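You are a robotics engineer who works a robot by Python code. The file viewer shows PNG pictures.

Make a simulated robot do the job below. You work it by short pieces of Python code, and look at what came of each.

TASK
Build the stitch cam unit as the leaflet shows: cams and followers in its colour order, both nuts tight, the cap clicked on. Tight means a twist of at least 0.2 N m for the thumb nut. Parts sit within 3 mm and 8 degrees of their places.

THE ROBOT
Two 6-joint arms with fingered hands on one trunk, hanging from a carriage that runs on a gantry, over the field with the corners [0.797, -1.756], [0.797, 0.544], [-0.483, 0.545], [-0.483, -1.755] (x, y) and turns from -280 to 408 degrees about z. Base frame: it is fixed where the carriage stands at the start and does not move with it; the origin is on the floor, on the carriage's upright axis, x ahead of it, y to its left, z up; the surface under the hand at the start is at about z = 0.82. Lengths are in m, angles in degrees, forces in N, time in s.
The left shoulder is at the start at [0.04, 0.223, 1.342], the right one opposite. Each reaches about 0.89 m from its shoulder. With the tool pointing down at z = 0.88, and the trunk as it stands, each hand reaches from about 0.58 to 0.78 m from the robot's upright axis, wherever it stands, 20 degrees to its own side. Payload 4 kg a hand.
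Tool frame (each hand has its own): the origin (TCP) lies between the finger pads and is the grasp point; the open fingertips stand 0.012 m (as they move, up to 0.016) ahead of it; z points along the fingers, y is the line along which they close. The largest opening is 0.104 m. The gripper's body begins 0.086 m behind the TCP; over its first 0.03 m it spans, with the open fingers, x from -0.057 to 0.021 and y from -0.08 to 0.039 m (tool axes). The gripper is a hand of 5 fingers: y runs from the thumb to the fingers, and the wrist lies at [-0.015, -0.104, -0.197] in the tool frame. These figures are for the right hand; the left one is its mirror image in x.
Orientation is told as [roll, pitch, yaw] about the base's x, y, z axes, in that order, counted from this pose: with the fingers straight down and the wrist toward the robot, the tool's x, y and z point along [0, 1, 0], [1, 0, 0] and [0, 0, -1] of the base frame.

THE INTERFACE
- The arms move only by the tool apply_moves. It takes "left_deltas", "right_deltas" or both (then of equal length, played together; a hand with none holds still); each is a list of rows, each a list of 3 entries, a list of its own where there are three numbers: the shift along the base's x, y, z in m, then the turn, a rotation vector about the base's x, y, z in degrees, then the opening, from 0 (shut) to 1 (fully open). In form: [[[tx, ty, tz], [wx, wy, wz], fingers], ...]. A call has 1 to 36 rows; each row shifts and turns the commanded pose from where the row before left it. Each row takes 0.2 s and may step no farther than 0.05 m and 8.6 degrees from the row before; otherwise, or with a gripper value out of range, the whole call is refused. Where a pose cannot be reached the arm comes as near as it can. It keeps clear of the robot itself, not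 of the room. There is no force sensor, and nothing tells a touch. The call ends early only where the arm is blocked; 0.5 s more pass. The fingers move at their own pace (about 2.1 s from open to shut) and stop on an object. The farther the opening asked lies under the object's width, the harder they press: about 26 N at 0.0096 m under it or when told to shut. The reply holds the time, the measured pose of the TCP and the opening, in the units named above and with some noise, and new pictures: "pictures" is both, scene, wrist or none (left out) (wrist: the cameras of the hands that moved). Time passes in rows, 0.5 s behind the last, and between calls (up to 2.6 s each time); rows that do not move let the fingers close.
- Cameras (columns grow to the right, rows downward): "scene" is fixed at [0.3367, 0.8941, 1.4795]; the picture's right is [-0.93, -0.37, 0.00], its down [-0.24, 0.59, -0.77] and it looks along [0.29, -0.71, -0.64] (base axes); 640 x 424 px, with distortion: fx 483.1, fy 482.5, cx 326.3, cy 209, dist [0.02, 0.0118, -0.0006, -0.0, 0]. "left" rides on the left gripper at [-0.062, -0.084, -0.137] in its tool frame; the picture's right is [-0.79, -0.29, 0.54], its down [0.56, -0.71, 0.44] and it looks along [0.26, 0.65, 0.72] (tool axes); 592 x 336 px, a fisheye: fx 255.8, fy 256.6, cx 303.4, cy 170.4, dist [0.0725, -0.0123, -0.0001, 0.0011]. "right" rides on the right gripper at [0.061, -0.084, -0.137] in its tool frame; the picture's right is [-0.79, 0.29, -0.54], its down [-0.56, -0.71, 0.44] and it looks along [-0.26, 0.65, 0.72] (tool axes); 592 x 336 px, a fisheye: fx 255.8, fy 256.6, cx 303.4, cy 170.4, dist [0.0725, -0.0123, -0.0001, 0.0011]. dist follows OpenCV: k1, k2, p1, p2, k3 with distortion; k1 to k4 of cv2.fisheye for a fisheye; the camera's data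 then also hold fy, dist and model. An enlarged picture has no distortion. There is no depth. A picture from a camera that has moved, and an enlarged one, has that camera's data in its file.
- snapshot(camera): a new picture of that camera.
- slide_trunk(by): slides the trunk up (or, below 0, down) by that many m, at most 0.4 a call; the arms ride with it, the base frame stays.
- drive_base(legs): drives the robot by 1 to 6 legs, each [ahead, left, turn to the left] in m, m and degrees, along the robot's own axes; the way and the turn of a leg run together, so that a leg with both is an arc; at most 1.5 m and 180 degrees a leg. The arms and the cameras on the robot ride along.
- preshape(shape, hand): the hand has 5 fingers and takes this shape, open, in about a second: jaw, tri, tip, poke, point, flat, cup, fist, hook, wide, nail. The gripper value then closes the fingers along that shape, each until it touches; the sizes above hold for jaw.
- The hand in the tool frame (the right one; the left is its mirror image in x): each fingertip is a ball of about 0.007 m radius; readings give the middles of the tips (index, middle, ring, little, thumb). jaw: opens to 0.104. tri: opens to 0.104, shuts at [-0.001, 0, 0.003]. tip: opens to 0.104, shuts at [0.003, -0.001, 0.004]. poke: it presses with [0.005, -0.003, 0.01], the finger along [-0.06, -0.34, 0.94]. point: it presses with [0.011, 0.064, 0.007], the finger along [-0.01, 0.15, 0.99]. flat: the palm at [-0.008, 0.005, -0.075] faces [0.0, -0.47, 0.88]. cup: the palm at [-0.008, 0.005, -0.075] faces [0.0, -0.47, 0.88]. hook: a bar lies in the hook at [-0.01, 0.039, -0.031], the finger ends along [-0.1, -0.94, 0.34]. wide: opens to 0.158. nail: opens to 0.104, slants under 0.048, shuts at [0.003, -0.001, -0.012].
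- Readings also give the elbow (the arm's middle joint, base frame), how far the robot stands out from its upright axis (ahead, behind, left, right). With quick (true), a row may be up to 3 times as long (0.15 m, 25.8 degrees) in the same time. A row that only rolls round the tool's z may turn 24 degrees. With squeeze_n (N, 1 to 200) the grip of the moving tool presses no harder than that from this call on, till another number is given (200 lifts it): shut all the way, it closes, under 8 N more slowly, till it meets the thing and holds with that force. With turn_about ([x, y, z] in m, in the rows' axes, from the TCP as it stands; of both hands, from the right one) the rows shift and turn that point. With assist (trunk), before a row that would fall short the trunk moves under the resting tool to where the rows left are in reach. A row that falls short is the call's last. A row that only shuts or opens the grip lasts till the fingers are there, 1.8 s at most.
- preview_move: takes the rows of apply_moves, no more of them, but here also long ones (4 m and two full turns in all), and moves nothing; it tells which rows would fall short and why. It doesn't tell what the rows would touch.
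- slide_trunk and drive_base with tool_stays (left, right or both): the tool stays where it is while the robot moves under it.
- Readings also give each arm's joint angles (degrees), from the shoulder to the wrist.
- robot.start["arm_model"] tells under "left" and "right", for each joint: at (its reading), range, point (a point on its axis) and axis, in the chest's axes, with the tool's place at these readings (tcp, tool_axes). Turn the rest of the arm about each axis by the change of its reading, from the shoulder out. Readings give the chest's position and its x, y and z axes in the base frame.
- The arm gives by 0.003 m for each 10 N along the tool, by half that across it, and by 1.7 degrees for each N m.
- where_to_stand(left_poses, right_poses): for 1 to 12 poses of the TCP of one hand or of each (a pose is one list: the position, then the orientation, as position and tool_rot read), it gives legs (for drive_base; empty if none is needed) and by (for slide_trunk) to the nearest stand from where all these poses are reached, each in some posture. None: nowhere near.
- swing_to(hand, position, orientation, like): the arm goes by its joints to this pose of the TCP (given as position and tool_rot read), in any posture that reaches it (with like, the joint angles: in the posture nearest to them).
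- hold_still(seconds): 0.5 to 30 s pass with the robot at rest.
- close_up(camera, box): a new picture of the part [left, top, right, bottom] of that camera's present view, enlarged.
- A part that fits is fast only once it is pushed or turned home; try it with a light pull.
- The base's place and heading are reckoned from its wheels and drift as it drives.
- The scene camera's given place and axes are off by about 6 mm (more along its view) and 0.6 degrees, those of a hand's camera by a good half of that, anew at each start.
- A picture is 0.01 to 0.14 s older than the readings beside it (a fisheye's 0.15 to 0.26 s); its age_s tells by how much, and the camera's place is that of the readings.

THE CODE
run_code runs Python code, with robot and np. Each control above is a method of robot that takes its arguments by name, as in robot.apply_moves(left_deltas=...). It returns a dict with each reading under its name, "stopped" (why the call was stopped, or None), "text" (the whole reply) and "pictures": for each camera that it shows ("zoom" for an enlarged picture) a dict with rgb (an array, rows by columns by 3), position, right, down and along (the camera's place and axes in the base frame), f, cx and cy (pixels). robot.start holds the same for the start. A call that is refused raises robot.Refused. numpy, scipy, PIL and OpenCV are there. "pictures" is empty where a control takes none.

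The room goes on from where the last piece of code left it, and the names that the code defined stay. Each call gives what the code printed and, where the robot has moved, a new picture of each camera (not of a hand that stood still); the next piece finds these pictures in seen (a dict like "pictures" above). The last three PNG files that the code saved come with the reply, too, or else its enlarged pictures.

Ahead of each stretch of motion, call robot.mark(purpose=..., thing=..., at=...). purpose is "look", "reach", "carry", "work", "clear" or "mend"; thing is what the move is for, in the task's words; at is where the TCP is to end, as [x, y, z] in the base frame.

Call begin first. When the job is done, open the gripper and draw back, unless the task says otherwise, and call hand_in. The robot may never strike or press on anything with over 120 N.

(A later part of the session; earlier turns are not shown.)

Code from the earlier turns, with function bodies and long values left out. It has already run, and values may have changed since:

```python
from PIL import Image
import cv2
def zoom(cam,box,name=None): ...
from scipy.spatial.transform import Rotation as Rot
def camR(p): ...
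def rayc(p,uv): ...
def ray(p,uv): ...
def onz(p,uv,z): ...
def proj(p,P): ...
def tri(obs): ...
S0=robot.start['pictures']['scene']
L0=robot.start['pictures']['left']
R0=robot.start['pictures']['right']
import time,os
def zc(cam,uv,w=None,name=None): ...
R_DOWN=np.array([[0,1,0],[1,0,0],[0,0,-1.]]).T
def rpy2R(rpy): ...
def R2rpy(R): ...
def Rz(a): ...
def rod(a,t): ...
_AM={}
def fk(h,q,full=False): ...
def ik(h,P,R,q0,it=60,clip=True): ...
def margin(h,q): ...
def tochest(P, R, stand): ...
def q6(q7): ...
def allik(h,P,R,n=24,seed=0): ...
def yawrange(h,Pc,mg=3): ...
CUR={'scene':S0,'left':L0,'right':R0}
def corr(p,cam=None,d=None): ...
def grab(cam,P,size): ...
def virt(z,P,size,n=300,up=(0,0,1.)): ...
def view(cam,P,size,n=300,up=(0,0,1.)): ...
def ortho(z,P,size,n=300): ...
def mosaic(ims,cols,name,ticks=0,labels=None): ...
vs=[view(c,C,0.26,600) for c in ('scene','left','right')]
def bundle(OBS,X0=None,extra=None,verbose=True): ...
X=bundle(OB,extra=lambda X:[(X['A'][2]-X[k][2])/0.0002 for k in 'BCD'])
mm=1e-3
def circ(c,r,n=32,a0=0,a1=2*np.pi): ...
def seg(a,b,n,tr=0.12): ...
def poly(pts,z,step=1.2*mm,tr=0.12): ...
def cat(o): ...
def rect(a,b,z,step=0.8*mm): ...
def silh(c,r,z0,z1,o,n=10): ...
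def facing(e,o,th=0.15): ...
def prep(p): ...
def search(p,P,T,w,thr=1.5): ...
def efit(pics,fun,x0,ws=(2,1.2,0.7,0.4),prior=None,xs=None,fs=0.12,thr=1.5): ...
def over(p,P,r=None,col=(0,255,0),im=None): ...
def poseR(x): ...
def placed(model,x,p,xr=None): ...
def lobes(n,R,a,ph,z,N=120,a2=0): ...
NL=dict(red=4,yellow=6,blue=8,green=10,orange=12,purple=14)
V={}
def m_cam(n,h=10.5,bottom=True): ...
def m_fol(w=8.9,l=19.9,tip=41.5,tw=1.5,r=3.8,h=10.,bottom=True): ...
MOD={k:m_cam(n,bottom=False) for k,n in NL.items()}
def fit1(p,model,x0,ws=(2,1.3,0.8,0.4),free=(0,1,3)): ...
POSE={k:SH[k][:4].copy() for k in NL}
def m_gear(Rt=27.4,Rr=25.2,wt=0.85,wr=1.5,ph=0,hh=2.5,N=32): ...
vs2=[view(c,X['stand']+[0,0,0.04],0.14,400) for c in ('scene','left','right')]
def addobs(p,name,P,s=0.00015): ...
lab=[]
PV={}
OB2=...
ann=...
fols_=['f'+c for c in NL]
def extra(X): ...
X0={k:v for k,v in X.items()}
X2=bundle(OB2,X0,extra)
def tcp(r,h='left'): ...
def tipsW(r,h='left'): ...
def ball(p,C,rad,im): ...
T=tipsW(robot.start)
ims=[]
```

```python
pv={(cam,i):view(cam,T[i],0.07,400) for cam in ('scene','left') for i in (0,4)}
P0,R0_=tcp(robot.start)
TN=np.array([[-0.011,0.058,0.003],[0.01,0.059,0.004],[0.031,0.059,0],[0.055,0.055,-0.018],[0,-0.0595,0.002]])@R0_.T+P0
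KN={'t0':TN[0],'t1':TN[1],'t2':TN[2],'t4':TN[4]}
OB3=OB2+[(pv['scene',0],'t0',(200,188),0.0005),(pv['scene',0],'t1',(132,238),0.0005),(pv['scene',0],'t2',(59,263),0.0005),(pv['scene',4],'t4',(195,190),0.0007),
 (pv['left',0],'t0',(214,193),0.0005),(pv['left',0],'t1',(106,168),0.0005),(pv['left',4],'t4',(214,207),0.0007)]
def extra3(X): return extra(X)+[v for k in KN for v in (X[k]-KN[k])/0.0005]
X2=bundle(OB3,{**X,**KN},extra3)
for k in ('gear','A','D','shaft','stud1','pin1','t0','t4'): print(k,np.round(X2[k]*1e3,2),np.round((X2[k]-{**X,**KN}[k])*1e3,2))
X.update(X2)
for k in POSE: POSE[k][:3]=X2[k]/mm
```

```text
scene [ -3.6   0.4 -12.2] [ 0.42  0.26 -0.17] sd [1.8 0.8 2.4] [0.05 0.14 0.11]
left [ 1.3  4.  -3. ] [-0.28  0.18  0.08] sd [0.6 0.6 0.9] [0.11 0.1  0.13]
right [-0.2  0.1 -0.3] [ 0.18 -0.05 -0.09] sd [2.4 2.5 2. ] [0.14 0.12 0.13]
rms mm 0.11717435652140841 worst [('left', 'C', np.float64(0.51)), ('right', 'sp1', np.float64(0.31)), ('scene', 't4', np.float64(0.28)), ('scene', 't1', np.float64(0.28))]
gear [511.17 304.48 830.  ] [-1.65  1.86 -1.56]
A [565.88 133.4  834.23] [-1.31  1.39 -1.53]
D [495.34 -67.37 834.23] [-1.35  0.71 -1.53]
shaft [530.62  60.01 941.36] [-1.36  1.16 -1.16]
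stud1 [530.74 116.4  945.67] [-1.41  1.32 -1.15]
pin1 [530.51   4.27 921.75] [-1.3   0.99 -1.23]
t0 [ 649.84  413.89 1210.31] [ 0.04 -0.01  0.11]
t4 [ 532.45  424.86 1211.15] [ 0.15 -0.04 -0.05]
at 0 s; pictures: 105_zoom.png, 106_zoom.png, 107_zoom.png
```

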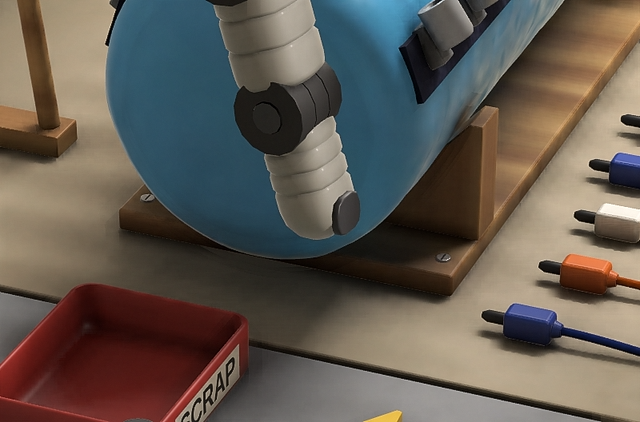

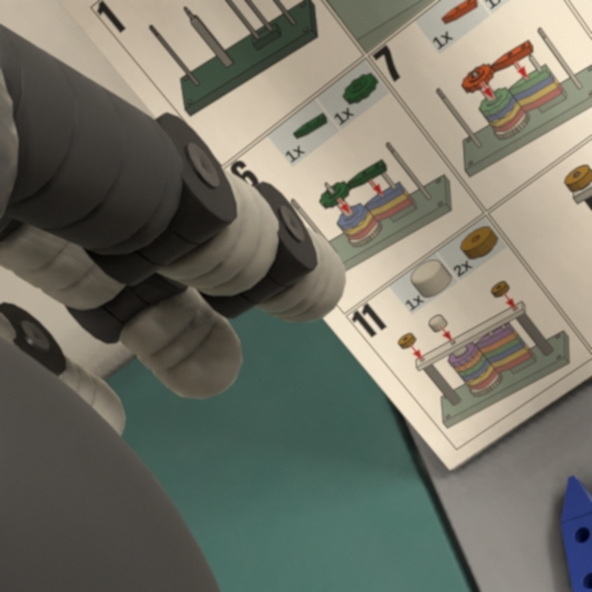

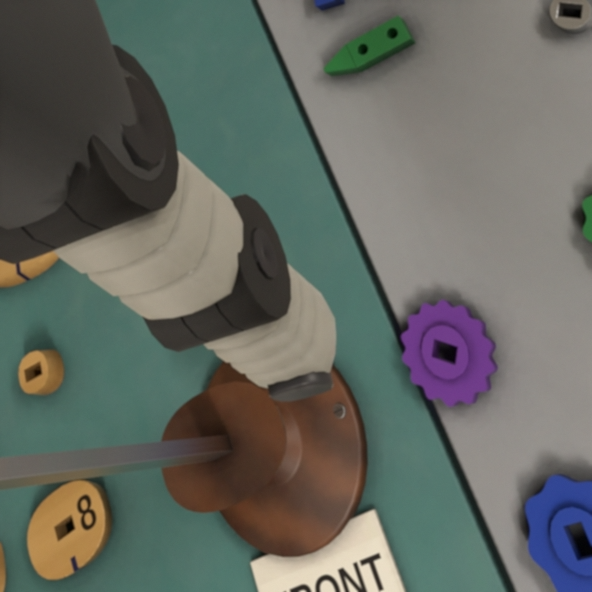

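```python
Sx=corr(S0,'scene');Lx=corr(L0,'left');Rx=corr(R0,'right')
bl=tri([(Sx,(116,299)),(Lx,(322,186))]);br=tri([(Sx,(238,173)),(Lx,(457,93))])
print('leaflet bottom',bl,br)
d=ray(Sx,(163,56))[0];t=(br[0][1]-Sx['position'][1])/d[1];print('top right',Sx['position']+t*d)
d=ray(Lx,(247,90))[0];t=(bl[0][1]-Lx['position'][1])/d[1];print('top left',Lx['position']+t*d)
print('pole foot',onz(Sx,(246,414),0.82),onz(Lx,(331,328),0.82))
print('table corners',onz(Sx,(357,398),0.82),onz(Sx,(444,168),0.82),onz(Sx,(21,274),0.82))
print('tray',onz(Sx,(285,141),0.845))
a=zoom('scene',[200,0,520,160],'a.png')
b=robot.snapshot(camera='right')['pictures']['right'];Image.fromarray(cv2.resize(b['rgb'],None,fx=2,fy=2,interpolation=cv2.INTER_CUBIC)).save('b.png')
```

```text
leaflet bottom (array([0.8877, 0.5193, 0.8237]), [np.float64(0.0021962879455633515), np.float64(0.0021962879455632535)]) (array([0.8853, 0.0984, 0.8227]), [np.float64(0.002025285226259189), np.float64(0.0020252852262591476)])
top right [1.0316 0.0984 1.0851]
top left [1.0752 0.5193 1.073 ]
pole foot [0.5711 0.6185 0.82  ] [0.563  0.6303 0.82  ]
table corners [0.4316 0.536  0.82  ] [ 0.4307 -0.1126  0.82  ] [1.0899 0.5342 0.82  ]
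tray [ 0.8254 -0.0426  0.845 ]
at 0 s; pictures: a.png, b.png
```

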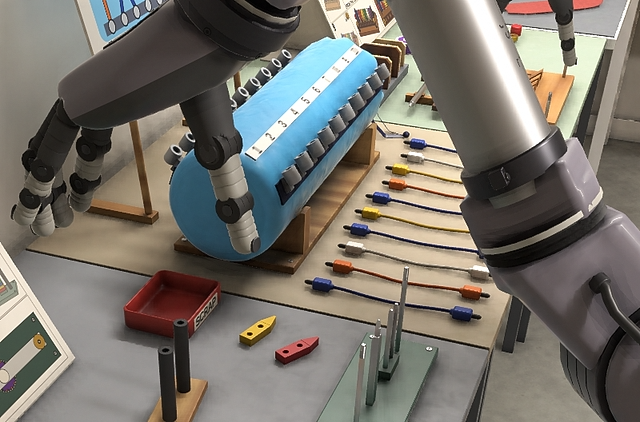

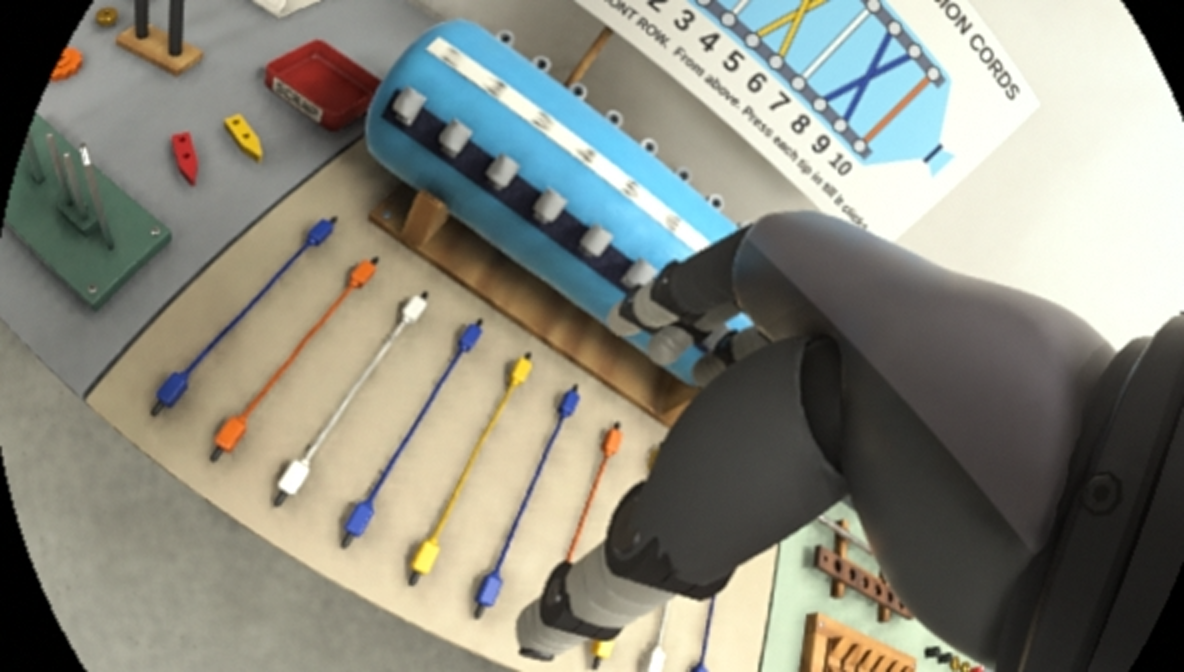

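```python
print('airship',tri([(a if False else corr(a,'scene'),(257,152)),(Rx,(226,27.5))]))
lib7=r'''
def rodb(a,t):
    K=np.array([[0,-a[2],a[1]],[a[2],0,-a[0]],[-a[1],a[0],0]]);return np.eye(3)+np.sin(t)[:,None,None]*K+(1-np.cos(t))[:,None,None]*(K@K)
def fkb(h,Q):
    m=_AM[h];n=len(Q);R=np.tile(np.eye(3),(n,1,1));t=np.zeros((n,3));pts=[];axs=[]
    for i in range(6):
        pts.append(R@m['pt'][i]+t);axs.append(R@m['ax'][i])
        Ri=rodb(m['ax'][i],np.radians(Q[:,i]-m['at'][i]))
        t=t+np.einsum('nij,nj->ni',R,m['pt'][i]-Ri@m['pt'][i]);R=R@Ri
    return R@m['tcp']+t,R@m['R'],np.stack(pts,1),np.stack(axs,1)
def ikb(h,P,R,Q,it=8):
    Q=Q.copy()
    for k in range(it):
        p,r,pts,axs=fkb(h,Q)
        e=np.c_[P-p,0.3*Rot.from_matrix(R@r.transpose(0,2,1)).as_rotvec()]
        J=np.concatenate([np.cross(axs,p[:,None]-pts),0.3*axs],2)
        dq=np.linalg.solve(J@J.transpose(0,2,1)+2e-5*np.eye(6),(J@e[...,None]))[...,0]
        dq*=np.minimum(1,0.3/np.maximum(np.abs(dq).max(1),1e-9))[:,None];Q+=np.degrees(dq)
    return Q,np.linalg.norm(e,axis=1),J
def Rzb(a): return rodb(np.array([0,0,1.]),np.radians(a))
def reachb(h,Pc,psi,steps=10):
    """main posture, turned from yaw 0 to psi; gives joints, margin (deg), smallest singular value"""
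    n=len(Pc);Q=np.tile([10,20,80,0,-50,0.],(n,1))
    Q,e,J=ikb(h,Pc,np.tile(R_DOWN,(n,1,1)),Q,8)
    for s in np.linspace(0,1,steps+1)[1:]:
        Q,e,J=ikb(h,Pc,Rzb(psi*s)@R_DOWN,Q,3 if s<1 else 7)
    rg=_AM[h]['rng'];mg=np.minimum(Q-rg[:,0],rg[:,1]-Q);mg[:,2]=np.minimum(mg[:,2],Q[:,2]-15)
    return Q,np.where(e<5e-4,mg.min(1),-99),np.linalg.svd(J,compute_uv=False)[:,-1]
def standrel(ST,P):
    ST=np.atleast_2d(ST);return np.einsum('nji,nj->ni',Rzb(ST[:,3]),np.array(P)-ST[:,:3])
'''
exec(lib7)
ST=np.array([[x,y,z,hd] for x in np.arange(0.05,0.46,0.05) for y in np.arange(-0.5,0.21,0.05) for z in (1.37,1.41,1.45) for hd in (-30,-15,0,15,30)])
ZG=0.835
TASK={'placeLow':([0.531,0.06,0.87],0),'placeHigh':([0.531,0.06,0.975],0),'placeFLow':([0.531,-0.007,0.86],0),'placeFHigh':([0.531,-0.007,0.96],0),
'placeFLow-180':([0.531,-0.007,0.86],-180),'placeFHigh-180':([0.531,-0.007,0.96],-180),'placeFLow180':([0.531,-0.007,0.86],180),'placeFHigh180':([0.531,-0.007,0.96],180),
'gear':([.511,.304,ZG],0),'red':([.491,.399,ZG],30),'fred':([.648,-.012,ZG],150),'fred-':([.648,-.012,ZG],-30),'yellow':([.529,.221,ZG],25),'fyellow':([.705,-.033,ZG],164),'fyellow-':([.705,-.033,ZG],-16),
'blue':([.481,.491,ZG],63),'fblue':([.80,.477,ZG],-105),'fblue+':([.80,.477,ZG],75),'green':([.585,.392,ZG],58),'fgreen':([.739,.464,ZG],-2),'orange':([.637,.196,ZG],-60),'forange':([.845,.358,ZG],148),'forange-':([.845,.358,ZG],-32),
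'purple':([.57,.511,ZG],-39),'fpurple':([.595,.298,ZG],21),'sp1':([.727,.164,.91],0),'collar':([.697,.357,ZG],-39),'bridge':([.785,.33,ZG],0),'cap':([.85,.24,ZG],0)}
t=time.time();MG={}
for k,(P,psi) in TASK.items():
    Q,mg,sv=reachb('left',standrel(ST,P),psi-ST[:,3]);MG[k]=np.where(sv>0.02,mg,np.minimum(mg,0))
    print(k,(MG[k]>5).sum(),end='; ')
print(time.time()-t)
```

```text
airship (array([ 0.7679, -0.1906,  0.9888]), [np.float64(0.001834683430768405), np.float64(0.0018346834307684447)])
placeLow 659; placeHigh 363; placeFLow 586; placeFHigh 344; placeFLow-180 117; placeFHigh-180 29; placeFLow180 12; placeFHigh180 0; gear 892; red 834; fred 159; fred- 877; yellow 904; fyellow 53; fyellow- 824; blue 844; fblue 194; fblue+ 523; green 965; fgreen 666; orange 1002; forange 110; forange- 536; purple 635; fpurple 967; sp1 922; collar 818; bridge 787; cap 700; 28.59154224395752
at 0 s; pictures: none, as the robot has not moved
```

```python
base=np.min([MG[k] for k in ('placeLow','placeHigh','placeFLow','placeFHigh')],0)
keys=[k for k in TASK if not k.startswith('placeL') and k not in('placeHigh','placeFLow','placeFHigh')]
cnt=np.sum([MG[k]>3 for k in keys],0)*(base>3)
for i in np.argsort(-cnt-base/100)[:14]:
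    print(ST[i],round(base[i]),cnt[i],'missing',[k for k in keys if MG[k][i]<=3])
print()
for need in (['fred'],['fyellow'],['fred','fyellow'],['forange'],['fblue'],['fred-','fyellow-','forange-','placeFLow-180','placeFHigh-180']):
    m=np.min([MG[k] for k in need]+([base] if len(need)<4 else []),0)
    print(need,(m>3).sum())
    for i in np.argsort(-m)[:4]: print('   ',ST[i],round(m[i]),'missing',[k for k in keys if MG[k][i]<=3 and 'place' not in k])
```

```text
[ 0.4  -0.3   1.45 15.  ] 5 13 missing ['placeFLow-180', 'placeFHigh-180', 'placeFLow180', 'placeFHigh180', 'blue', 'fblue', 'fblue+', 'fgreen', 'forange', 'forange-', 'purple', 'collar']
[ 0.3  -0.25  1.45  0.  ] 8 12 missing ['placeFLow-180', 'placeFHigh-180', 'placeFLow180', 'placeFHigh180', 'red', 'fyellow', 'fblue', 'fblue+', 'fgreen', 'forange', 'forange-', 'purple', 'collar']
[  0.1   -0.15   1.37 -15.  ] 7 12 missing ['placeFLow-180', 'placeFHigh-180', 'placeFLow180', 'placeFHigh180', 'fyellow', 'fblue', 'fblue+', 'fgreen', 'forange', 'forange-', 'purple', 'collar', 'cap']
[ 0.3  -0.3   1.41 15.  ] 6 12 missing ['placeFLow-180', 'placeFHigh-180', 'placeFLow180', 'placeFHigh180', 'fblue', 'fblue+', 'fgreen', 'forange', 'forange-', 'purple', 'collar', 'bridge', 'cap']
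[ 0.25 -0.25  1.41  0.  ] 4 12 missing ['placeFLow-180', 'placeFHigh-180', 'placeFLow180', 'placeFHigh180', 'fred', 'fyellow', 'fblue', 'fblue+', 'fgreen', 'forange', 'forange-', 'purple', 'collar']
[ 0.4  -0.25  1.45 15.  ] 4 12 missing ['placeFLow-180', 'placeFHigh-180', 'placeFLow180', 'placeFHigh180', 'fred', 'fyellow', 'fblue', 'fblue+', 'fgreen', 'forange', 'forange-', 'purple', 'collar']
[ 0.2  -0.25  1.45  0.  ] 14 11 missing ['placeFLow-180', 'placeFHigh-180', 'placeFLow180', 'placeFHigh180', 'fyellow', 'fblue', 'fblue+', 'fgreen', 'forange', 'forange-', 'purple', 'collar', 'bridge', 'cap']
[ 0.25 -0.3   1.45  0.  ] 13 11 missing ['placeFLow-180', 'placeFHigh-180', 'placeFLow180', 'placeFHigh180', 'fyellow', 'fblue', 'fblue+', 'fgreen', 'forange', 'forange-', 'purple', 'collar', 'bridge', 'cap']
[ 0.25 -0.3   1.41 15.  ] 11 11 missing ['placeFLow-180', 'placeFHigh-180', 'placeFLow180', 'placeFHigh180', 'fyellow', 'fblue', 'fblue+', 'fgreen', 'forange', 'forange-', 'purple', 'collar', 'bridge', 'cap']
[ 0.15 -0.3   1.37  0.  ] 11 11 missing ['placeFLow-180', 'placeFHigh-180', 'placeFLow180', 'placeFHigh180', 'fyellow', 'fblue', 'fblue+', 'fgreen', 'forange', 'forange-', 'purple', 'collar', 'bridge', 'cap']
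[ 0.25 -0.25  1.45  0.  ] 11 11 missing ['placeFLow-180', 'placeFHigh-180', 'placeFLow180', 'placeFHigh180', 'fyellow', 'fblue', 'fblue+', 'fgreen', 'forange', 'forange-', 'purple', 'collar', 'bridge', 'cap']
[ 0.35 -0.35  1.45 15.  ] 10 11 missing ['placeFLow-180', 'placeFHigh-180', 'placeFLow180', 'placeFHigh180', 'blue', 'fblue', 'fblue+', 'fgreen', 'forange', 'forange-', 'purple', 'collar', 'bridge', 'cap']
[  0.05  -0.05   1.37 -30.  ] 10 11 missing ['placeFLow-180', 'placeFHigh-180', 'placeFLow180', 'placeFHigh180', 'red', 'fred', 'fyellow', 'blue', 'fblue', 'fblue+', 'forange', 'forange-', 'purple', 'cap']
[ 0.15 -0.25  1.37  0.  ] 9 11 missing ['placeFLow-180', 'placeFHigh-180', 'placeFLow180', 'placeFHigh180', 'fyellow', 'fblue', 'fblue+', 'fgreen', 'forange', 'forange-', 'purple', 'collar', 'bridge', 'cap']

['fred'] 61
    [ 0.3  -0.45  1.45 15.  ] 20 missing ['gear', 'red', 'fyellow', 'blue', 'fblue', 'fblue+', 'green', 'fgreen', 'orange', 'forange', 'forange-', 'purple', 'fpurple', 'collar', 'bridge', 'cap']
    [ 0.45 -0.5   1.45 30.  ] 18 missing ['gear', 'red', 'blue', 'fblue', 'fblue+', 'green', 'fgreen', 'orange', 'forange', 'forange-', 'purple', 'fpurple', 'collar', 'bridge', 'cap']
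    [ 0.4  -0.5   1.45 30.  ] 16 missing ['gear', 'red', 'fyellow', 'blue', 'fblue', 'fblue+', 'green', 'fgreen', 'orange', 'forange', 'forange-', 'purple', 'fpurple', 'collar', 'bridge', 'cap']
    [ 0.3  -0.4   1.45 15.  ] 15 missing ['red', 'fyellow', 'blue', 'fblue', 'fblue+', 'green', 'fgreen', 'orange', 'forange', 'forange-', 'purple', 'collar', 'bridge', 'cap']
['fyellow'] 17
    [ 0.45 -0.5   1.45 30.  ] 15 missing ['gear', 'red', 'blue', 'fblue', 'fblue+', 'green', 'fgreen', 'orange', 'forange', 'forange-', 'purple', 'fpurple', 'collar', 'bridge', 'cap']
    [ 0.35 -0.4   1.45 15.  ] 14 missing ['red', 'blue', 'fblue', 'fblue+', 'green', 'fgreen', 'orange', 'forange', 'forange-', 'purple', 'collar', 'bridge', 'cap']
    [ 0.4  -0.5   1.41 30.  ] 12 missing ['gear', 'red', 'blue', 'fblue', 'fblue+', 'green', 'fgreen', 'orange', 'forange', 'forange-', 'purple', 'fpurple', 'collar', 'bridge', 'cap']
    [ 0.45 -0.45  1.45 30.  ] 10 missing ['gear', 'red', 'blue', 'fblue', 'fblue+', 'green', 'fgreen', 'orange', 'forange', 'forange-', 'purple', 'fpurple', 'collar', 'bridge', 'cap']
['fred', 'fyellow'] 16
    [ 0.45 -0.5   1.45 30.  ] 15 missing ['gear', 'red', 'blue', 'fblue', 'fblue+', 'green', 'fgreen', 'orange', 'forange', 'forange-', 'purple', 'fpurple', 'collar', 'bridge', 'cap']
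    [ 0.35 -0.4   1.45 15.  ] 13 missing ['red', 'blue', 'fblue', 'fblue+', 'green', 'fgreen', 'orange', 'forange', 'forange-', 'purple', 'collar', 'bridge', 'cap']
    [ 0.4  -0.5   1.41 30.  ] 12 missing ['gear', 'red', 'blue', 'fblue', 'fblue+', 'green', 'fgreen', 'orange', 'forange', 'forange-', 'purple', 'fpurple', 'collar', 'bridge', 'cap']
    [ 0.45 -0.45  1.45 30.  ] 10 missing ['gear', 'red', 'blue', 'fblue', 'fblue+', 'green', 'fgreen', 'orange', 'forange', 'forange-', 'purple', 'fpurple', 'collar', 'bridge', 'cap']
['forange'] 0
    [ 0.45 -0.2   1.41  0.  ] -14 missing ['gear', 'red', 'fred', 'yellow', 'fyellow', 'blue', 'fblue', 'purple']
    [  0.35  -0.2    1.37 -15.  ] -17 missing ['gear', 'red', 'fred', 'yellow', 'fyellow', 'blue', 'fblue', 'green', 'orange', 'purple', 'fpurple', 'sp1']
    [  0.4   -0.2    1.41 -15.  ] -18 missing ['gear', 'red', 'fred', 'yellow', 'fyellow', 'blue', 'fblue', 'green', 'purple', 'fpurple', 'sp1', 'bridge']
    [  0.35  -0.15   1.45 -30.  ] -20 missing ['gear', 'red', 'fred', 'yellow', 'fyellow', 'blue', 'fblue', 'green', 'fgreen', 'purple', 'fpurple']
['fblue'] 0
    [  0.25   0.2    1.45 -30.  ] -52 missing ['fred', 'fred-', 'yellow', 'fyellow', 'fyellow-', 'forange']
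    [  0.2    0.2    1.41 -30.  ] -53 missing ['fred', 'fred-', 'yellow', 'fyellow', 'fyellow-', 'forange', 'purple']
    [  0.25   0.15   1.45 -30.  ] -56 missing ['fred', 'fred-', 'yellow', 'fyellow', 'fyellow-', 'forange', 'purple']
    [  0.45  -0.05   1.45 -15.  ] -67 missing ['gear', 'red', 'fred', 'fred-', 'yellow', 'fyellow', 'fyellow-', 'blue', 'fgreen']
['fred-', 'fyellow-', 'forange-', 'placeFLow-180', 'placeFHigh-180'] 0
    [  0.45  -0.2    1.45 -30.  ] -4 missing ['gear', 'red', 'fred', 'yellow', 'fyellow', 'blue', 'fblue', 'fblue+', 'green', 'fgreen', 'orange', 'forange', 'purple', 'fpurple', 'sp1', 'bridge', 'cap']
    [  0.15   0.2    1.45 -30.  ] -5 missing ['fred', 'fred-', 'yellow', 'fyellow', 'fblue', 'forange']
    [  0.3   -0.2    1.37 -30.  ] -8 missing ['gear', 'red', 'fred', 'yellow', 'fyellow', 'blue', 'fblue', 'fblue+', 'green', 'fgreen', 'orange', 'forange', 'purple', 'fpurple', 'sp1', 'collar', 'bridge', 'cap']
    [  0.1    0.2    1.41 -30.  ] -8 missing ['fred', 'fyellow', 'fblue', 'forange']
at 0 s; pictures: none, as the robot has not moved
```

```python
from scipy.interpolate import RegularGridInterpolator as RGI
gx=np.arange(0.05,0.81,0.025);gy=np.arange(-0.05,0.81,0.025);gz=np.arange(-0.66,-0.29,0.04);gp=np.arange(-210,211,10.)
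PP=np.stack(np.meshgrid(gx,gy,gz,indexing='ij'),-1).reshape(-1,3);n=len(PP)
TAB=np.zeros((n,len(gp)));t=time.time()
Q0,e,J=ikb('left',PP,np.tile(R_DOWN,(n,1,1)),np.tile([10,20,80,0,-50,0.],(n,1)),12)
rg=_AM['left']['rng'];i0=list(gp).index(0)
for rngi in (range(i0,len(gp)),range(i0,-1,-1)):
    Q=Q0.copy()
    for i in rngi:
        Q,e,J=ikb('left',PP,np.tile(Rz(gp[i])@R_DOWN,(n,1,1)),Q,4)
        mg=np.minimum(Q-rg[:,0],rg[:,1]-Q);mg[:,2]=np.minimum(mg[:,2],Q[:,2]-20)
        m=np.minimum(mg.min(1),np.abs(Q[:,4])-10)
        TAB[:,i]=np.clip(np.where(e<1e-3,m,-30),-30,30)
RT=RGI((gx,gy,gz,gp),TAB.reshape(len(gx),len(gy),len(gz),len(gp)),bounds_error=False,fill_value=-30)
print(time.time()-t)
def marg(ST,P,psi): return RT(np.c_[standrel(ST,P),psi-np.atleast_2d(ST)[:,3]])
for dz,psi in ((-0.6,0),(-0.48,0),(-0.6,150),(-0.6,-105)):
    print('dz',dz,'psi',psi,' y=',np.round(np.arange(0.05,0.76,0.05),2))
    for x in np.arange(0.15,0.71,0.05): print('%.2f'%x,' '.join('%3d'%max(-9,RT([x,y,dz,psi])[0]) for y in np.arange(0.05,0.76,0.05)))
```

```text
24.187894105911255
dz -0.6 psi 0  y= [0.05 0.1  0.15 0.2  0.25 0.3  0.35 0.4  0.45 0.5  0.55 0.6  0.65 0.7  0.75]
0.15  -9  -9  -5   6  12  11   8   2  -9  -9  -9  -9  -8  -3  -9
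0.20  -9  -9  -4   6  18  18  15  10   4  -2  -6  -5   9  21  -9
0.25  -9  -9  -3   7  18  25  23  17  12   6   3   2  10  20  -9
0.30  -9  -9  -1   8  18  28  27  23  19  14  11  11  16  15  -9
0.35  -9  -6   0   9  19  28  29  28  24  21  18  18  23  -3  -9
0.40  -9  -3   3  11  19  28  29  29  28  26  24  25  22  -9  -9
0.45  -6  -1   5  12  19  27  30  30  29  28  28  27  -5  -9  -9
0.50  -3   1   7  13  20  26  30  30  29  29  27  -3  -9  -9  -9
0.55   0   4   9  14  20  26  30  29  28  23  -5  -9  -9  -9  -9
0.60   2   6  10  15  20  25  26  23  -2  -9  -9  -9  -9  -9  -9
0.65  -9  -9  -9  -6  -4  -5  -8  -9  -9  -9  -9  -9  -9  -9  -9
0.70  -9  -9  -9  -9  -9  -9  -9  -9  -9  -9  -9  -9  -9  -9  -9
dz -0.48 psi 0  y= [0.05 0.1  0.15 0.2  0.25 0.3  0.35 0.4  0.45 0.5  0.55 0.6  0.65 0.7  0.75]
0.15  -9  -9  -9  -7   2   1  -9  -9  -9  -9  -9  -9  -9  -9  -8
0.20  -9  -9  -9  -6   4   6   3  -9  -9  -9  -9  -9  -9  -9  -2
0.25  -9  -9  -9  -4   7   8  12  -8  -9  -9  -9  -9  -9  -9  -4
0.30  -9  -9  -9  -1  12  12  15  19  -5  -9  -9  -9  -9  12  26
0.35  -9  -9  -9   1  15  17  19  23  27  -5  -8  -9   4  19  27
0.40  -9  -9  -6   4  17  24  25  27  29  29  23  21  24  29  -2
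0.45  -9  -9  -2   7  18  29  29  30  30  30  30  30  30  27  -9
0.50  -9  -6   1   9  19  28  30  30  30  30  30  30  29  -7  -9
0.55  -8  -2   4  11  19  27  30  30  30  30  30  29  -4  -9  -9
0.60  -3   1   7  13  20  26  30  30  30  30  27  -6  -9  -9  -9
0.65   0   4   9  14  20  26  30  30  28  18  -9  -9  -9  -9  -9
0.70   0   6  11  16  20  22  20   7  -9  -9  -9  -9  -9  -9  -9
dz -0.6 psi 150  y= [0.05 0.1  0.15 0.2  0.25 0.3  0.35 0.4  0.45 0.5  0.55 0.6  0.65 0.7  0.75]
0.15  -9  -9  -9  -2   5   6   4   5   7  10  15  -3  -3   0   4
0.20  -9  -9  -6   0   5   3   2   3   5   8  12  17  -1  24  -6
0.25  -9  -9  -4   1   3   2   2   2   4   7  12  17  23   9  -9
0.30  -9  -6  -1   3   2   2   2   3   5   9  13  19  13  -9  -9
0.35  -7  -3   0   3   3   3   4   5   8  12  17   9  -9  -9  -9
0.40  -9  -1   3   5   6   6   8  10  13  10  -7  -9  -9  -9  -9
0.45  -9  -9  -9   1   5   6   5  -8  -9  -9  -9  -9  -9  -9  -9
0.50  -9  -9  -9  -9  -9  -9  -9  -9  -9  -9  -9  -9  -9  -9  -9
0.55  -9  -9  -9  -9  -9  -9  -9  -9  -9  -9  -9  -9  -9  -9  -9
0.60  -9  -9  -9  -9  -9  -9  -9  -9  -9  -9  -9  -9  -9  -9  -9
0.65  -9  -9  -9  -9  -9  -9  -9  -9  -9  -9  -9  -9  -9  -9  -9
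0.70  -9  -9  -9  -9  -9  -9  -9  -9  -9  -9  -9  -9  -9  -9  -9
dz -0.6 psi -105  y= [0.05 0.1  0.15 0.2  0.25 0.3  0.35 0.4  0.45 0.5  0.55 0.6  0.65 0.7  0.75]
0.15  -5   4  15  21  25  28  29  29  30  30  29  17  -9  -9  -9
0.20  -3   6  15  18  22  26  28  29  29  29  27  14  -9  -9  -9
0.25   0   8  14  16  19  22  25  26  26  25  21  -6  -9  -9  -9
0.30   2   9  14  15  16  19  20  21  21  20  -6  -9  -9  -9  -9
0.35   4  11  14  15  15  17  17  18  18   3  -9  -9  -9  -9  -9
0.40   6  12  16  16  16  16  17  17   2  -9  -9  -9  -9  -9  -9
0.45   8  14  18  19  19  19  15  -6  -9  -9  -9  -9  -9  -9  -9
0.50   0  11  15   7   4  -6  -9  -9  -9  -9  -9  -9  -9  -9  -9
0.55  -9  -9  -9  -9  -9  -9  -9  -9  -9  -9  -9  -9  -9  -9  -9
0.60  -9  -9  -9  -9  -9  -9  -9  -9  -9  -9  -9  -9  -9  -9  -9
0.65  -9  -9  -9  -9  -9  -9  -9  -9  -9  -9  -9  -9  -9  -9  -9
0.70  -9  -9  -9  -9  -9  -9  -9  -9  -9  -9  -9  -9  -9  -9  -9
at 0 s; pictures: none, as the robot has not moved
```

```python
ST=np.array([[x,y,z,hd] for x in np.arange(0.0,0.46,0.05) for y in np.arange(-0.5,0.31,0.05) for z in (1.34,1.38,1.42,1.455) for hd in (-45,-30,-15,0,15,30)])
def feas(P,psi,zs,th=4): return np.min([marg(ST,[P[0],P[1],z],psi) for z in zs],0)>th
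SHAFT=(0.5306,0.060);FOL=(0.5305,-0.007)
def camopt(k,dl,ps=(-30,-15,0,15)): return [(POSE[k][:2]*mm,p-d,(0.835,0.9),SHAFT,p,(0.87,0.97)) for p in ps for d in dl]
def folopt(k,o): return [(POSE[k][:2]*mm,g,(0.835,0.9),FOL,p,(0.86,0.96)) for g,p in o]
POSE['collar']=np.array([696,358,833,51.])
JOB={'gear':camopt('gear',[0]),'red':camopt('red',[-52]),'fred':folopt('fred',[(150,0),(-30,-180)]),'yellow':camopt('yellow',[-25]),'fyellow':folopt('fyellow',[(164,0),(-16,-180)]),
'blue':camopt('blue',[95,-85]),'fblue':folopt('fblue',[(-105,0),(75,180)]),'green':camopt('green',[-58]),'fgreen':folopt('fgreen',[(-2.5,0)]),'orange':camopt('orange',[76,-104]),'forange':folopt('forange',[(148,0),(-32,-180)]),
'purple':camopt('purple',[39]),'fpurple':folopt('fpurple',[(21,0)]),
'sp1':[((.727,.164),g,(0.885,0.96),(.5307,.1164),p,(0.88,1.02)) for g in(0,) for p in (0,-30)],'sp2':[((.735,.11),g,(0.885,0.96),(.5303,-.05),p,(0.88,1.02)) for g in (0,) for p in (0,30)],
'collar':camopt('collar',[39]),'bridge':[((.785,.33),0,(0.835,0.9),(.5305,.033),0,(0.93,0.97))],
'cap':[((.85,.24),g,(0.835,0.9),SHAFT,0,(0.94,0.975)) for g in (0,)],
'nut1':[((.67,.306),0,(0.835,0.9),(.5307,.1164),0,(0.94,0.975))],'nut2':[((.723,.23),0,(0.835,0.9),(.5303,-.05),0,(0.94,0.975))]}
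FE={k:[(feas(o[0],o[1],o[2]),feas(o[3],o[4],o[5])) for o in v] for k,v in JOB.items()}
def trans(c,idx,to):
    A=ST[idx][:,None];B=ST[to][None]
    d=np.hypot(A[...,0]-B[...,0],A[...,1]-B[...,1]);h=np.abs(A[...,3]-B[...,3]);z=np.abs(A[...,2]-B[...,2])
    M=c[:,None]+((d+h)>1e-6)*1.5+d*2.5+h/60+(z>1e-6)*1.0
    j=M.argmin(0);return M[j,np.arange(len(to))],j
def plan(order,start):
    idx=np.array([start]);c=np.zeros(1);hist=[[]]
    for k in order:
        best={}
        for oi,(fa,fb) in enumerate(FE[k]):
            ia=np.where(fa)[0];ib=np.where(fb)[0]
            if not len(ia) or not len(ib): continue
            ca,ja=trans(c,idx,ia);cb,jb=trans(ca,ia,ib);cb=cb+abs(JOB[k][oi][4])*0.002
            for n_,i in enumerate(ib):
                if i not in best or cb[n_]<best[i][0]: best[i]=(cb[n_],hist[ja[jb[n_]]]+[(k,oi,ia[jb[n_]],i)])
        idx=np.array(list(best));c=np.array([best[i][0] for i in idx]);hist=[best[i][1] for i in idx]
    return c.min(),hist[c.argmin()]
s0=int(np.argmin(np.abs(ST-[0,0,1.34,0]).sum(1)))
for order in (list(JOB),['gear','red','fred','fyellow','yellow','blue','fblue','green','fgreen','orange','forange','purple','fpurple','collar','sp1','sp2','bridge','cap','nut1','nut2']):
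    c,hs=plan(order,s0);print(c)
    for k,oi,a,b in hs: print('  ',k,JOB[k][oi][1],JOB[k][oi][4],ST[a],'->',ST[b] if a!=b else '')
```

```text
23.707197746342292
   gear 0 0 [ 0.   -0.    1.34  0.  ] -> [ 0.15  -0.15   1.455  0.   ]
   red 52 0 [ 0.15  -0.15   1.455  0.   ] -> 
   fred 150 0 [ 0.45  -0.45   1.455 30.   ] -> 
   yellow 25 0 [ 0.45  -0.45   1.455 30.   ] -> 
   fyellow 164 0 [ 0.45  -0.45   1.455 30.   ] -> 
   blue 85 0 [ 0.45  -0.25   1.455 30.   ] -> 
   fblue -105 0 [ 0.45  -0.     1.455  0.   ] -> [ 0.35  -0.25   1.455  0.   ]
   green 58 0 [ 0.35  -0.25   1.455  0.   ] -> 
   fgreen -2.5 0 [ 0.35 -0.25  1.34  0.  ] -> [ 0.35  -0.25   1.455  0.   ]
   orange -76 0 [ 0.35  -0.25   1.455  0.   ] -> 
   forange 148 0 [  0.4    -0.15    1.455 -15.   ] -> [  0.      0.15    1.455 -45.   ]
   purple -69 -30 [  0.      0.15    1.455 -45.   ] -> 
   fpurple 21 0 [  0.      0.15    1.455 -45.   ] -> 
   sp1 0 0 [  0.      0.15    1.455 -45.   ] -> 
   sp2 0 0 [  0.      0.15    1.455 -45.   ] -> 
   collar -39 0 [  0.      0.15    1.455 -45.   ] -> 
   bridge 0 0 [  0.1     0.05    1.455 -45.   ] -> 
   cap 0 0 [  0.1     0.05    1.455 -45.   ] -> [  0.05    0.05    1.455 -45.   ]
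   nut1 0 0 [  0.05    0.05    1.455 -45.   ] -> 
   nut2 0 0 [  0.05    0.05    1.455 -45.   ] -> 
23.200975094813778
   gear 0 0 [ 0.   -0.    1.34  0.  ] -> [  0.    -0.     1.34 -30.  ]
   red 52 0 [  0.     -0.      1.455 -30.   ] -> 
   fred -30 -180 [  0.     -0.      1.455 -30.   ] -> [  0.15   -0.1     1.455 -45.   ]
   fyellow -16 -180 [  0.15   -0.1     1.455 -45.   ] -> 
   yellow -5 -30 [  0.2    -0.05    1.455 -15.   ] -> 
   blue -125 -30 [  0.2    -0.05    1.455 -15.   ] -> 
   fblue -105 0 [  0.35    0.05    1.455 -15.   ] -> [  0.2    -0.2     1.455 -15.   ]
   green 58 0 [  0.2    -0.2     1.455 -15.   ] -> 
   fgreen -2.5 0 [  0.2   -0.2    1.34 -15.  ] -> [  0.2    -0.2     1.455 -15.   ]
   orange -76 0 [  0.2    -0.2     1.455 -15.   ] -> 
   forange 148 0 [  0.4    -0.15    1.455 -15.   ] -> [  0.      0.15    1.455 -45.   ]
   purple -69 -30 [  0.      0.15    1.455 -45.   ] -> 
   fpurple 21 0 [  0.      0.15    1.455 -45.   ] -> 
   collar -39 0 [  0.      0.15    1.455 -45.   ] -> 
   sp1 0 0 [  0.      0.15    1.455 -45.   ] -> 
   sp2 0 0 [  0.      0.15    1.455 -45.   ] -> 
   bridge 0 0 [  0.1     0.05    1.455 -45.   ] -> 
   cap 0 0 [  0.1     0.05    1.455 -45.   ] -> [  0.05    0.05    1.455 -45.   ]
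   nut1 0 0 [  0.05    0.05    1.455 -45.   ] -> 
   nut2 0 0 [  0.05    0.05    1.455 -45.   ] ->
at 0 s; pictures: none, as the robot has not moved
```

```python
ST=np.array([[x,y,z,hd] for x in np.arange(-0.1,0.46,0.05) for y in np.arange(-0.3,0.36,0.05) for z in (1.41,1.455) for hd in (-70,-60,-50,-40,-30,-20,-10,0)]+[[0,0,1.34,0]])
JOB['sp1']=[((.727,.164),g,(0.885,0.96),(.5307,.1164),p,(0.88,1.02)) for g in(-30,0) for p in (0,-30)]
JOB['sp2']=[((.735,.11),g,(0.885,0.96),(.5303,-.05),p,(0.88,1.02)) for g in (-30,0) for p in (0,-20)]
JOB['cap']=[((.85,.24),g,(0.835,0.9),SHAFT,0,(0.94,0.975)) for g in (0,-30,-60)]
FE={k:[(feas(o[0],o[1],o[2],5),feas(o[3],o[4],o[5],5)) for o in v] for k,v in JOB.items()}
s0=len(ST)-1
for order in (list(JOB),['gear','red','fred','fyellow','yellow','blue','fblue','green','fgreen','orange','forange','purple','fpurple','collar','sp1','sp2','bridge','cap','nut1','nut2']):
    c,hs=plan(order,s0);print(c)
    for k,oi,a,b in hs: print('  ',k,JOB[k][oi][1],JOB[k][oi][4],ST[a],'->',ST[b] if a!=b else '')
```

```text
19.51328194504069
   gear 0 0 [  0.     -0.      1.455 -30.   ] -> 
   red 52 0 [  0.     -0.      1.455 -30.   ] -> 
   fred -30 -180 [  0.     -0.      1.455 -30.   ] -> [  0.05    0.05    1.455 -60.   ]
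   yellow 25 0 [  0.05    0.05    1.455 -60.   ] -> 
   fyellow -16 -180 [  0.05    0.05    1.455 -60.   ] -> 
   blue 85 0 [  0.05    0.3     1.455 -60.   ] -> 
   fblue -105 0 [  0.15    0.35    1.455 -60.   ] -> [  0.05    0.35    1.455 -60.   ]
   green 58 0 [  0.05    0.35    1.455 -60.   ] -> 
   fgreen -2.5 0 [  0.05    0.35    1.455 -60.   ] -> 
   orange -76 0 [  0.05    0.35    1.455 -60.   ] -> 
   forange -32 -180 [  0.1     0.3     1.455 -60.   ] -> [  0.      0.2     1.455 -70.   ]
   purple -54 -15 [ -0.05    0.2     1.455 -50.   ] -> 
   fpurple 21 0 [ -0.05    0.2     1.455 -50.   ] -> 
   sp1 -30 0 [ -0.05    0.2     1.455 -50.   ] -> 
   sp2 -30 0 [ -0.05    0.2     1.455 -50.   ] -> 
   collar -39 0 [ -0.05    0.2     1.455 -50.   ] -> 
   bridge 0 0 [  0.05    0.2     1.455 -60.   ] -> 
   cap 0 0 [  0.05    0.2     1.455 -60.   ] -> 
   nut1 0 0 [  0.05    0.2     1.455 -60.   ] -> 
   nut2 0 0 [  0.05    0.2     1.455 -60.   ] -> 
19.47388268894315
   gear 0 0 [ 0.    -0.     1.455  0.   ] -> [  0.      0.05    1.455 -40.   ]
   red 52 0 [  0.      0.05    1.455 -40.   ] -> 
   fred -30 -180 [  0.      0.05    1.455 -60.   ] -> 
   fyellow -16 -180 [  0.      0.05    1.455 -60.   ] -> 
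   yellow 25 0 [  0.      0.05    1.455 -60.   ] -> [  0.05    0.3     1.455 -60.   ]
   blue 85 0 [  0.05    0.3     1.455 -60.   ] -> 
   fblue -105 0 [  0.15    0.35    1.455 -60.   ] -> [  0.05    0.35    1.455 -60.   ]
   green 58 0 [  0.05    0.35    1.455 -60.   ] -> 
   fgreen -2.5 0 [  0.05    0.35    1.455 -60.   ] -> 
   orange -76 0 [  0.05    0.35    1.455 -60.   ] -> 
   forange -32 -180 [  0.1     0.3     1.455 -60.   ] -> [  0.      0.2     1.455 -70.   ]
   purple -54 -15 [ -0.05    0.2     1.455 -50.   ] -> 
   fpurple 21 0 [ -0.05    0.2     1.455 -50.   ] -> 
   collar -39 0 [ -0.05    0.2     1.455 -50.   ] -> 
   sp1 -30 0 [ -0.05    0.2     1.455 -50.   ] -> 
   sp2 -30 0 [ -0.05    0.2     1.455 -50.   ] -> 
   bridge 0 0 [  0.05    0.2     1.455 -60.   ] -> 
   cap 0 0 [  0.05    0.2     1.455 -60.   ] -> 
   nut1 0 0 [  0.05    0.2     1.455 -60.   ] -> 
   nut2 0 0 [  0.05    0.2     1.455 -60.   ] ->
at 0 s; pictures: none, as the robot has not moved
```

```python
robot.mark(purpose='reach',thing='white gear',at=[0.511,0.304,0.836])
r=robot.preshape(shape='tri',hand='left')
print(r['text'])
```

```text
clock: 0.9
left_position: [0.5917, 0.4249, 1.2133]
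left_tool_rot: [0.0, 0.0, 0.0]
left_gripper_width: 0.1038
left_shape: tri
left_fingertips: [[-0.0111, 0.058, 0.0035], [0.0101, 0.0592, 0.0041], [0.0264, -0.0069, -0.0503], [0.0425, -0.0115, -0.0552], [0.0001, -0.0592, 0.0022]]
left_joint angles: [49.2, 27.7, 0.0, 97.9, 28.7, -109.2, 3.9]
left_elbow: [0.29, 0.3828, 1.1668]
right_position: [0.4871, -0.3862, 1.0865]
right_tool_rot: [-0.1, 0.0, 0.1]
right_gripper_width: 0.1036
right_shape: jaw
right_fingertips: [[0.0109, 0.057, 0.0029], [-0.0099, 0.0589, 0.0039], [-0.0305, 0.059, 0.0004], [-0.0545, 0.0557, -0.0183], [-0.0001, -0.0591, 0.0027]]
right_joint angles: [-32.4, 114.1, 0.0, 125.9, 36.6, -32.6, 83.5]
right_elbow: [0.1427, -0.5377, 1.4446]
trunk travel left (down, up): [-0.675, 0.125]
robot x, y, heading: [-0.0016, -0.001, 0.0]
stands out: [0.668, 0.094, 0.487, 0.617]
chest position: [-0.0012, 0.0004, 1.3427]
chest axes: [[1.0, 0.0, 0.0], [0.0, 1.0, 0.0], [0.0, 0.0, 1.0]]
at 1 s; pictures: scene
```

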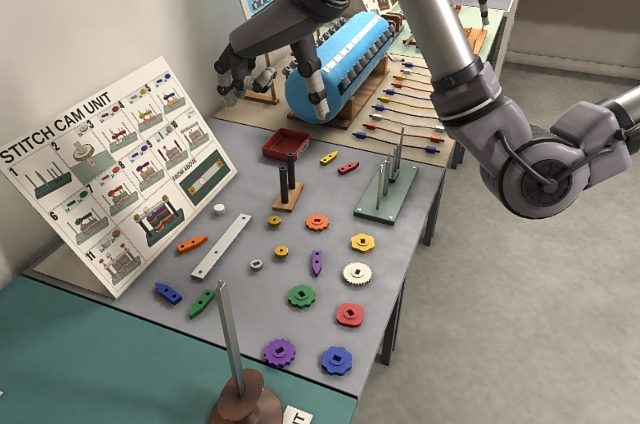

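```python
lib8=r'''
STATE=dict(r=None,P=None,R=None,g=1.0)
def take(r,reset=False):
    STATE['r']=r
    if reset or STATE['P'] is None: STATE['P'],STATE['R']=tcp(r)
    for c,p in r.get('pictures',{}).items():
        if c in CUR: CUR[c]=p
def psi_of(R): return np.degrees(np.arctan2(R[1,1],R[0,1]))
def brief(r):
    print('t',r['clock'],'stopped',r['stopped'],'pos',r['left_position'],'rot',r['left_tool_rot'],'w',r['left_gripper_width'],'q',r['left_joint angles'],'base',r['robot x, y, heading'],'chest z',r['chest position'][2])
    print('  tips',r['left_fingertips'])
def path(wps,vmax=0.045,wmax=8.2,blend=0.05,acc=2.0,dec=2.5,g=None):
    """wps: list of (position, rotation or yaw turned to (continuous), speed factor). Returns poses per row."""
    P=[STATE['P']];Rs=[STATE['R']];ps=[STATE.get('psi',psi_of(STATE['R']))];sp=[1]
    tl=[Rot.from_matrix(STATE['R']@(Rz(ps[0])@R_DOWN).T).as_rotvec()]
    for w in wps:
        P.append(np.array(w[0],float));ps.append(w[1]);sp.append(w[2] if len(w)>2 else 1);tl.append(np.radians(w[3]) if len(w)>3 else np.zeros(3))
    K=np.c_[np.array(P),ps,np.array(tl),sp];K[0,-1]=K[1,-1]
    pts=[K[0]];cur=K[0].copy()
    def line(a,b,s):
        for t in np.linspace(0,1,41)[1:]: v=a+(b-a)*t;v[-1]=s;pts.append(v)
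    for i in range(1,len(K)):
        if i==len(K)-1: line(cur,K[i],K[i,-1]);break
        l0=np.linalg.norm(K[i,:3]-K[i-1,:3]);l1=np.linalg.norm(K[i+1,:3]-K[i,:3])
        bl=blend[i-1] if np.ndim(blend) else blend
        a=K[i]+(K[i-1]-K[i])*min(0.5,bl/max(l0,1e-6));b=K[i]+(K[i+1]-K[i])*min(0.5,bl/max(l1,1e-6))
        line(cur,a,K[i,-1])
        for t in np.linspace(0,1,41)[1:]:
            v=(1-t)**2*a+2*t*(1-t)*K[i]+t*t*b;v[-1]=K[i,-1]+(K[i+1,-1]-K[i,-1])*t;pts.append(v)
        cur=b
    pts=np.array(pts);d=np.diff(pts,axis=0)
    u=np.r_[0,np.cumsum(np.maximum(np.maximum(np.linalg.norm(d[:,:3],axis=1)/(vmax*pts[1:,-1]),np.hypot(d[:,3],np.degrees(np.linalg.norm(d[:,4:7],axis=1)))/wmax),1e-9))]
    U=u[-1];n=1
    while True:
        k=np.arange(n)+0.5;v=np.minimum(1,np.minimum(k/acc if acc else 1,(n-k)/dec if dec else 1)*np.ones(n))
        if v.sum()>=U: break
        n+=1
    s=np.cumsum(v)/v.sum()*U
    Q=np.array([np.interp(s,u,pts[:,j]) for j in range(7)]).T
    return [(q[:3],Rot.from_rotvec(q[4:7]).as_matrix()@Rz(q[3])@R_DOWN,q[3]) for q in Q]
def torows(poses,g):
    P,R=STATE['P'],STATE['R'];rows=[]
    gs=list(g) if np.ndim(g) else [g]*len(poses)
    for (p,r_,ps),gi in zip(poses,gs):
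        rows.append([(p-P).tolist(),np.degrees(Rot.from_matrix(r_@R.T).as_rotvec()).tolist(),float(np.clip(gi,0,1))]);P,R=p,r_
    return rows
def standnow():
    r=STATE['r'];c=r['chest position'];return np.array([c[0],c[1],c[2],r['robot x, y, heading'][2]])
def check(poses,stand=None,q=None,quiet=False):
    st=standnow() if stand is None else np.array(stand);q=q6(STATE['r']['left_joint angles']) if q is None else q;mgs=[];dq=0;pole=9;worst=0
    for p,R,_ in poses:
        q2,e=ik('left',*tochest(p,R,st),q,it=30,clip=False);dq=max(dq,np.abs(q2-q).max());q=q2;worst=max(worst,e)
        mgs.append(margin('left',q));pts=fk('left',q,True)[2]@Rz(st[3]).T+st[:3]
        ch=np.vstack([np.linspace(a,b,8) for a,b in ((pts[1],pts[2]),(pts[2],pts[4]),(pts[4],p+R@[0,-0.03,-0.09]))]+[p+R@[-0.062,-0.084,-0.137]])
        pole=min(pole,np.hypot(np.hypot(ch[:,0]-0.57,ch[:,1]-0.62),np.maximum(0,ch[:,2]-1.11)).min())
    if not quiet: print('rows',len(poses),'min margin %.0f at row %d'%(min(mgs),np.argmin(mgs)),'max dq %.0f'%dq,'err %.4f'%worst,'pole %.2f'%pole,'end q',np.round(q))
    return min(mgs) if worst<1e-3 else -99,q
def run(poses,g=None,pictures='both',**kw):
    g=STATE['g'] if g is None else g;rows=torows(poses,g);r=None
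    for i in range(0,len(rows),36):
        part=rows[i:i+36];r=robot.apply_moves(left_deltas=part,pictures=pictures,**kw)
        j=i+len(part)-1;STATE['P'],STATE['R'],STATE['psi']=poses[j];STATE['g']=part[-1][2];take(r)
        Pm,Rm=tcp(r);err=Pm-STATE['P'];er=np.degrees(Rot.from_matrix(Rm@STATE['R'].T).as_rotvec())
        if r['stopped'] or np.linalg.norm(err)>0.004: print('!!',r['text'][:700]);break
    brief(r);print('  err mm',np.round(err/mm,1),'deg',np.round(er,2))
    return r
def stay(n=1): return [(STATE['P'],STATE['R'],STATE['psi'])]*n
def preview(poses,g=None):
    rows=torows(poses,STATE['g'] if g is None else g)
    print(robot.preview_move(left_deltas=rows[:36])['text'][:600])
'''
exec(lib8)
take(r,True);STATE['R']=R_DOWN.copy();STATE['psi']=0.
CUR['left']=L0
ps=path([((0.511,0.3045,0.93),-45),((0.511,0.3045,0.875),-45)])
check(ps);preview(ps,0.7)
```

```text
rows 11 min margin 7 at row 0 max dq 8 err 0.0000 pole 0.25 end q [ 12.  19.  96.  44. -80. -41.]
every row is in reach
left fingertips at the last pose, as now bent (base frame): [[0.545, 0.255, 0.872], [0.561, 0.27, 0.871], [0.525, 0.328, 0.925], [0.534, 0.342, 0.931], [0.47, 0.346, 0.873]]
at 1 s; pictures: scene
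```

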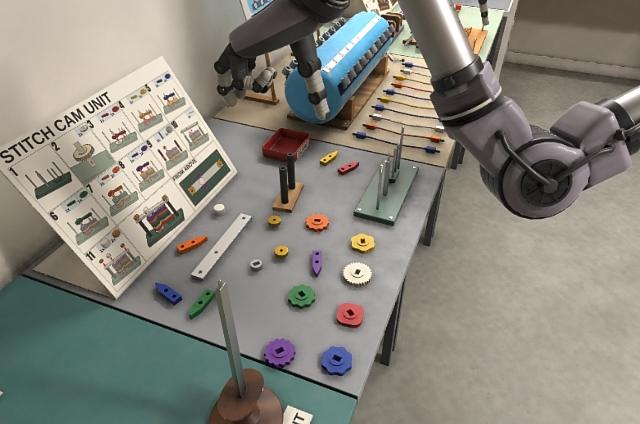

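```python
robot.mark(purpose='reach',thing='white gear',at=[0.511,0.304,0.836])
ps=path([((0.511,0.3045,0.92),-45),((0.511,0.3045,0.865),-45)])
r=run(ps,0.068/0.104)
```

```text
t 3.5 stopped None pos [0.5117, 0.3032, 0.8644] rot [0.2, 0.0, -45.1] w 0.067 q [11.4, 18.4, 0.0, 95.0, 43.6, -78.5, -42.5] base [-0.0016, -0.001, 0.0] chest z 1.3427
  tips [[-0.0091, 0.0397, 0.0044], [0.0107, 0.0415, 0.0033], [0.0257, -0.0065, -0.0549], [0.0418, -0.0102, -0.0625], [-0.0004, -0.0412, 0.0027]]
  err mm [ 0.7 -1.3 -0.6] deg [ 0.14 -0.14 -0.1 ]
at 4 s; pictures: scene, left
```

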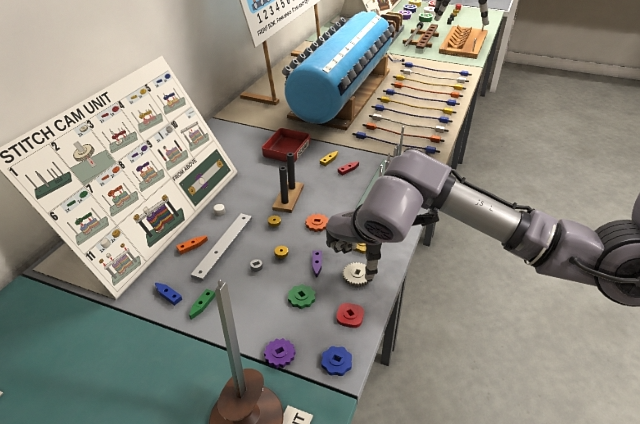

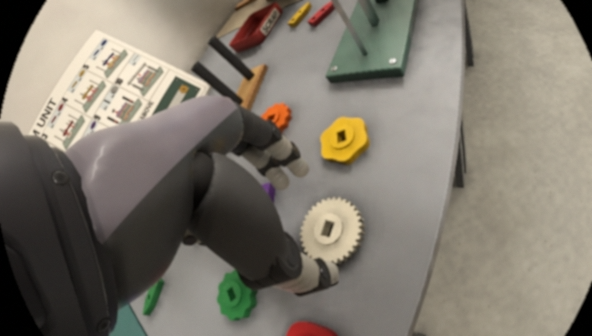

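```python
ims=[];NEW=[]
for k in ('gear','yellow','green','fred','fyellow'):
    p=view('left',POSE[k][:3]*mm,0.08,440)
    x,info,rr,sd=fit1(p,MOD[k],POSE[k],ws=(3,2,1.3,0.8,0.4),free=(0,1,2,3) if k in('gear','yellow') else (0,1,3))
    print(k,np.round(x,2),np.round(x-POSE[k],2),info,np.round(sd,2))
    ims.append(over(p,placed(MOD[k],x,p)[0],rr[0]));NEW.append((p,k,proj(p,x[:3]*mm),0.0002))
for k in 'AB':
    p=view('left',X[k],0.022,220);ims.append(p['rgb']);PV[k,'l2']=p
mosaic([cv2.resize(i,(330,330),interpolation=cv2.INTER_AREA) for i in ims],4,'a.png')
```

```text
gear [512.04 305.   828.77  90.49] [ 0.87  0.52 -1.23  0.27] [(0.92, 0.07)] [0.1  0.03 0.16 0.09]
yellow [529.46 221.79 828.84 115.21] [ 0.9   0.99 -1.18  0.2 ] [(0.96, 0.026)] [0.06 0.05 0.08 0.1 ]
green [584.85 392.02 830.   -32.31] [-0.51 -0.1   0.   -0.1 ] [(0.74, 0.086)] [0.02 0.02 0.12]
fred [ 646.96   -7.02  829.92 -119.51] [-1.56  4.88  0.    0.23] [(0.79, 0.042)] [0.03 0.04 0.14]
fyellow [ 703.24  -27.15  829.92 -105.84] [-2.08  5.18  0.    0.36] [(0.88, 0.067)] [0.04 0.04 0.11]
at 4 s; pictures: a.png
```

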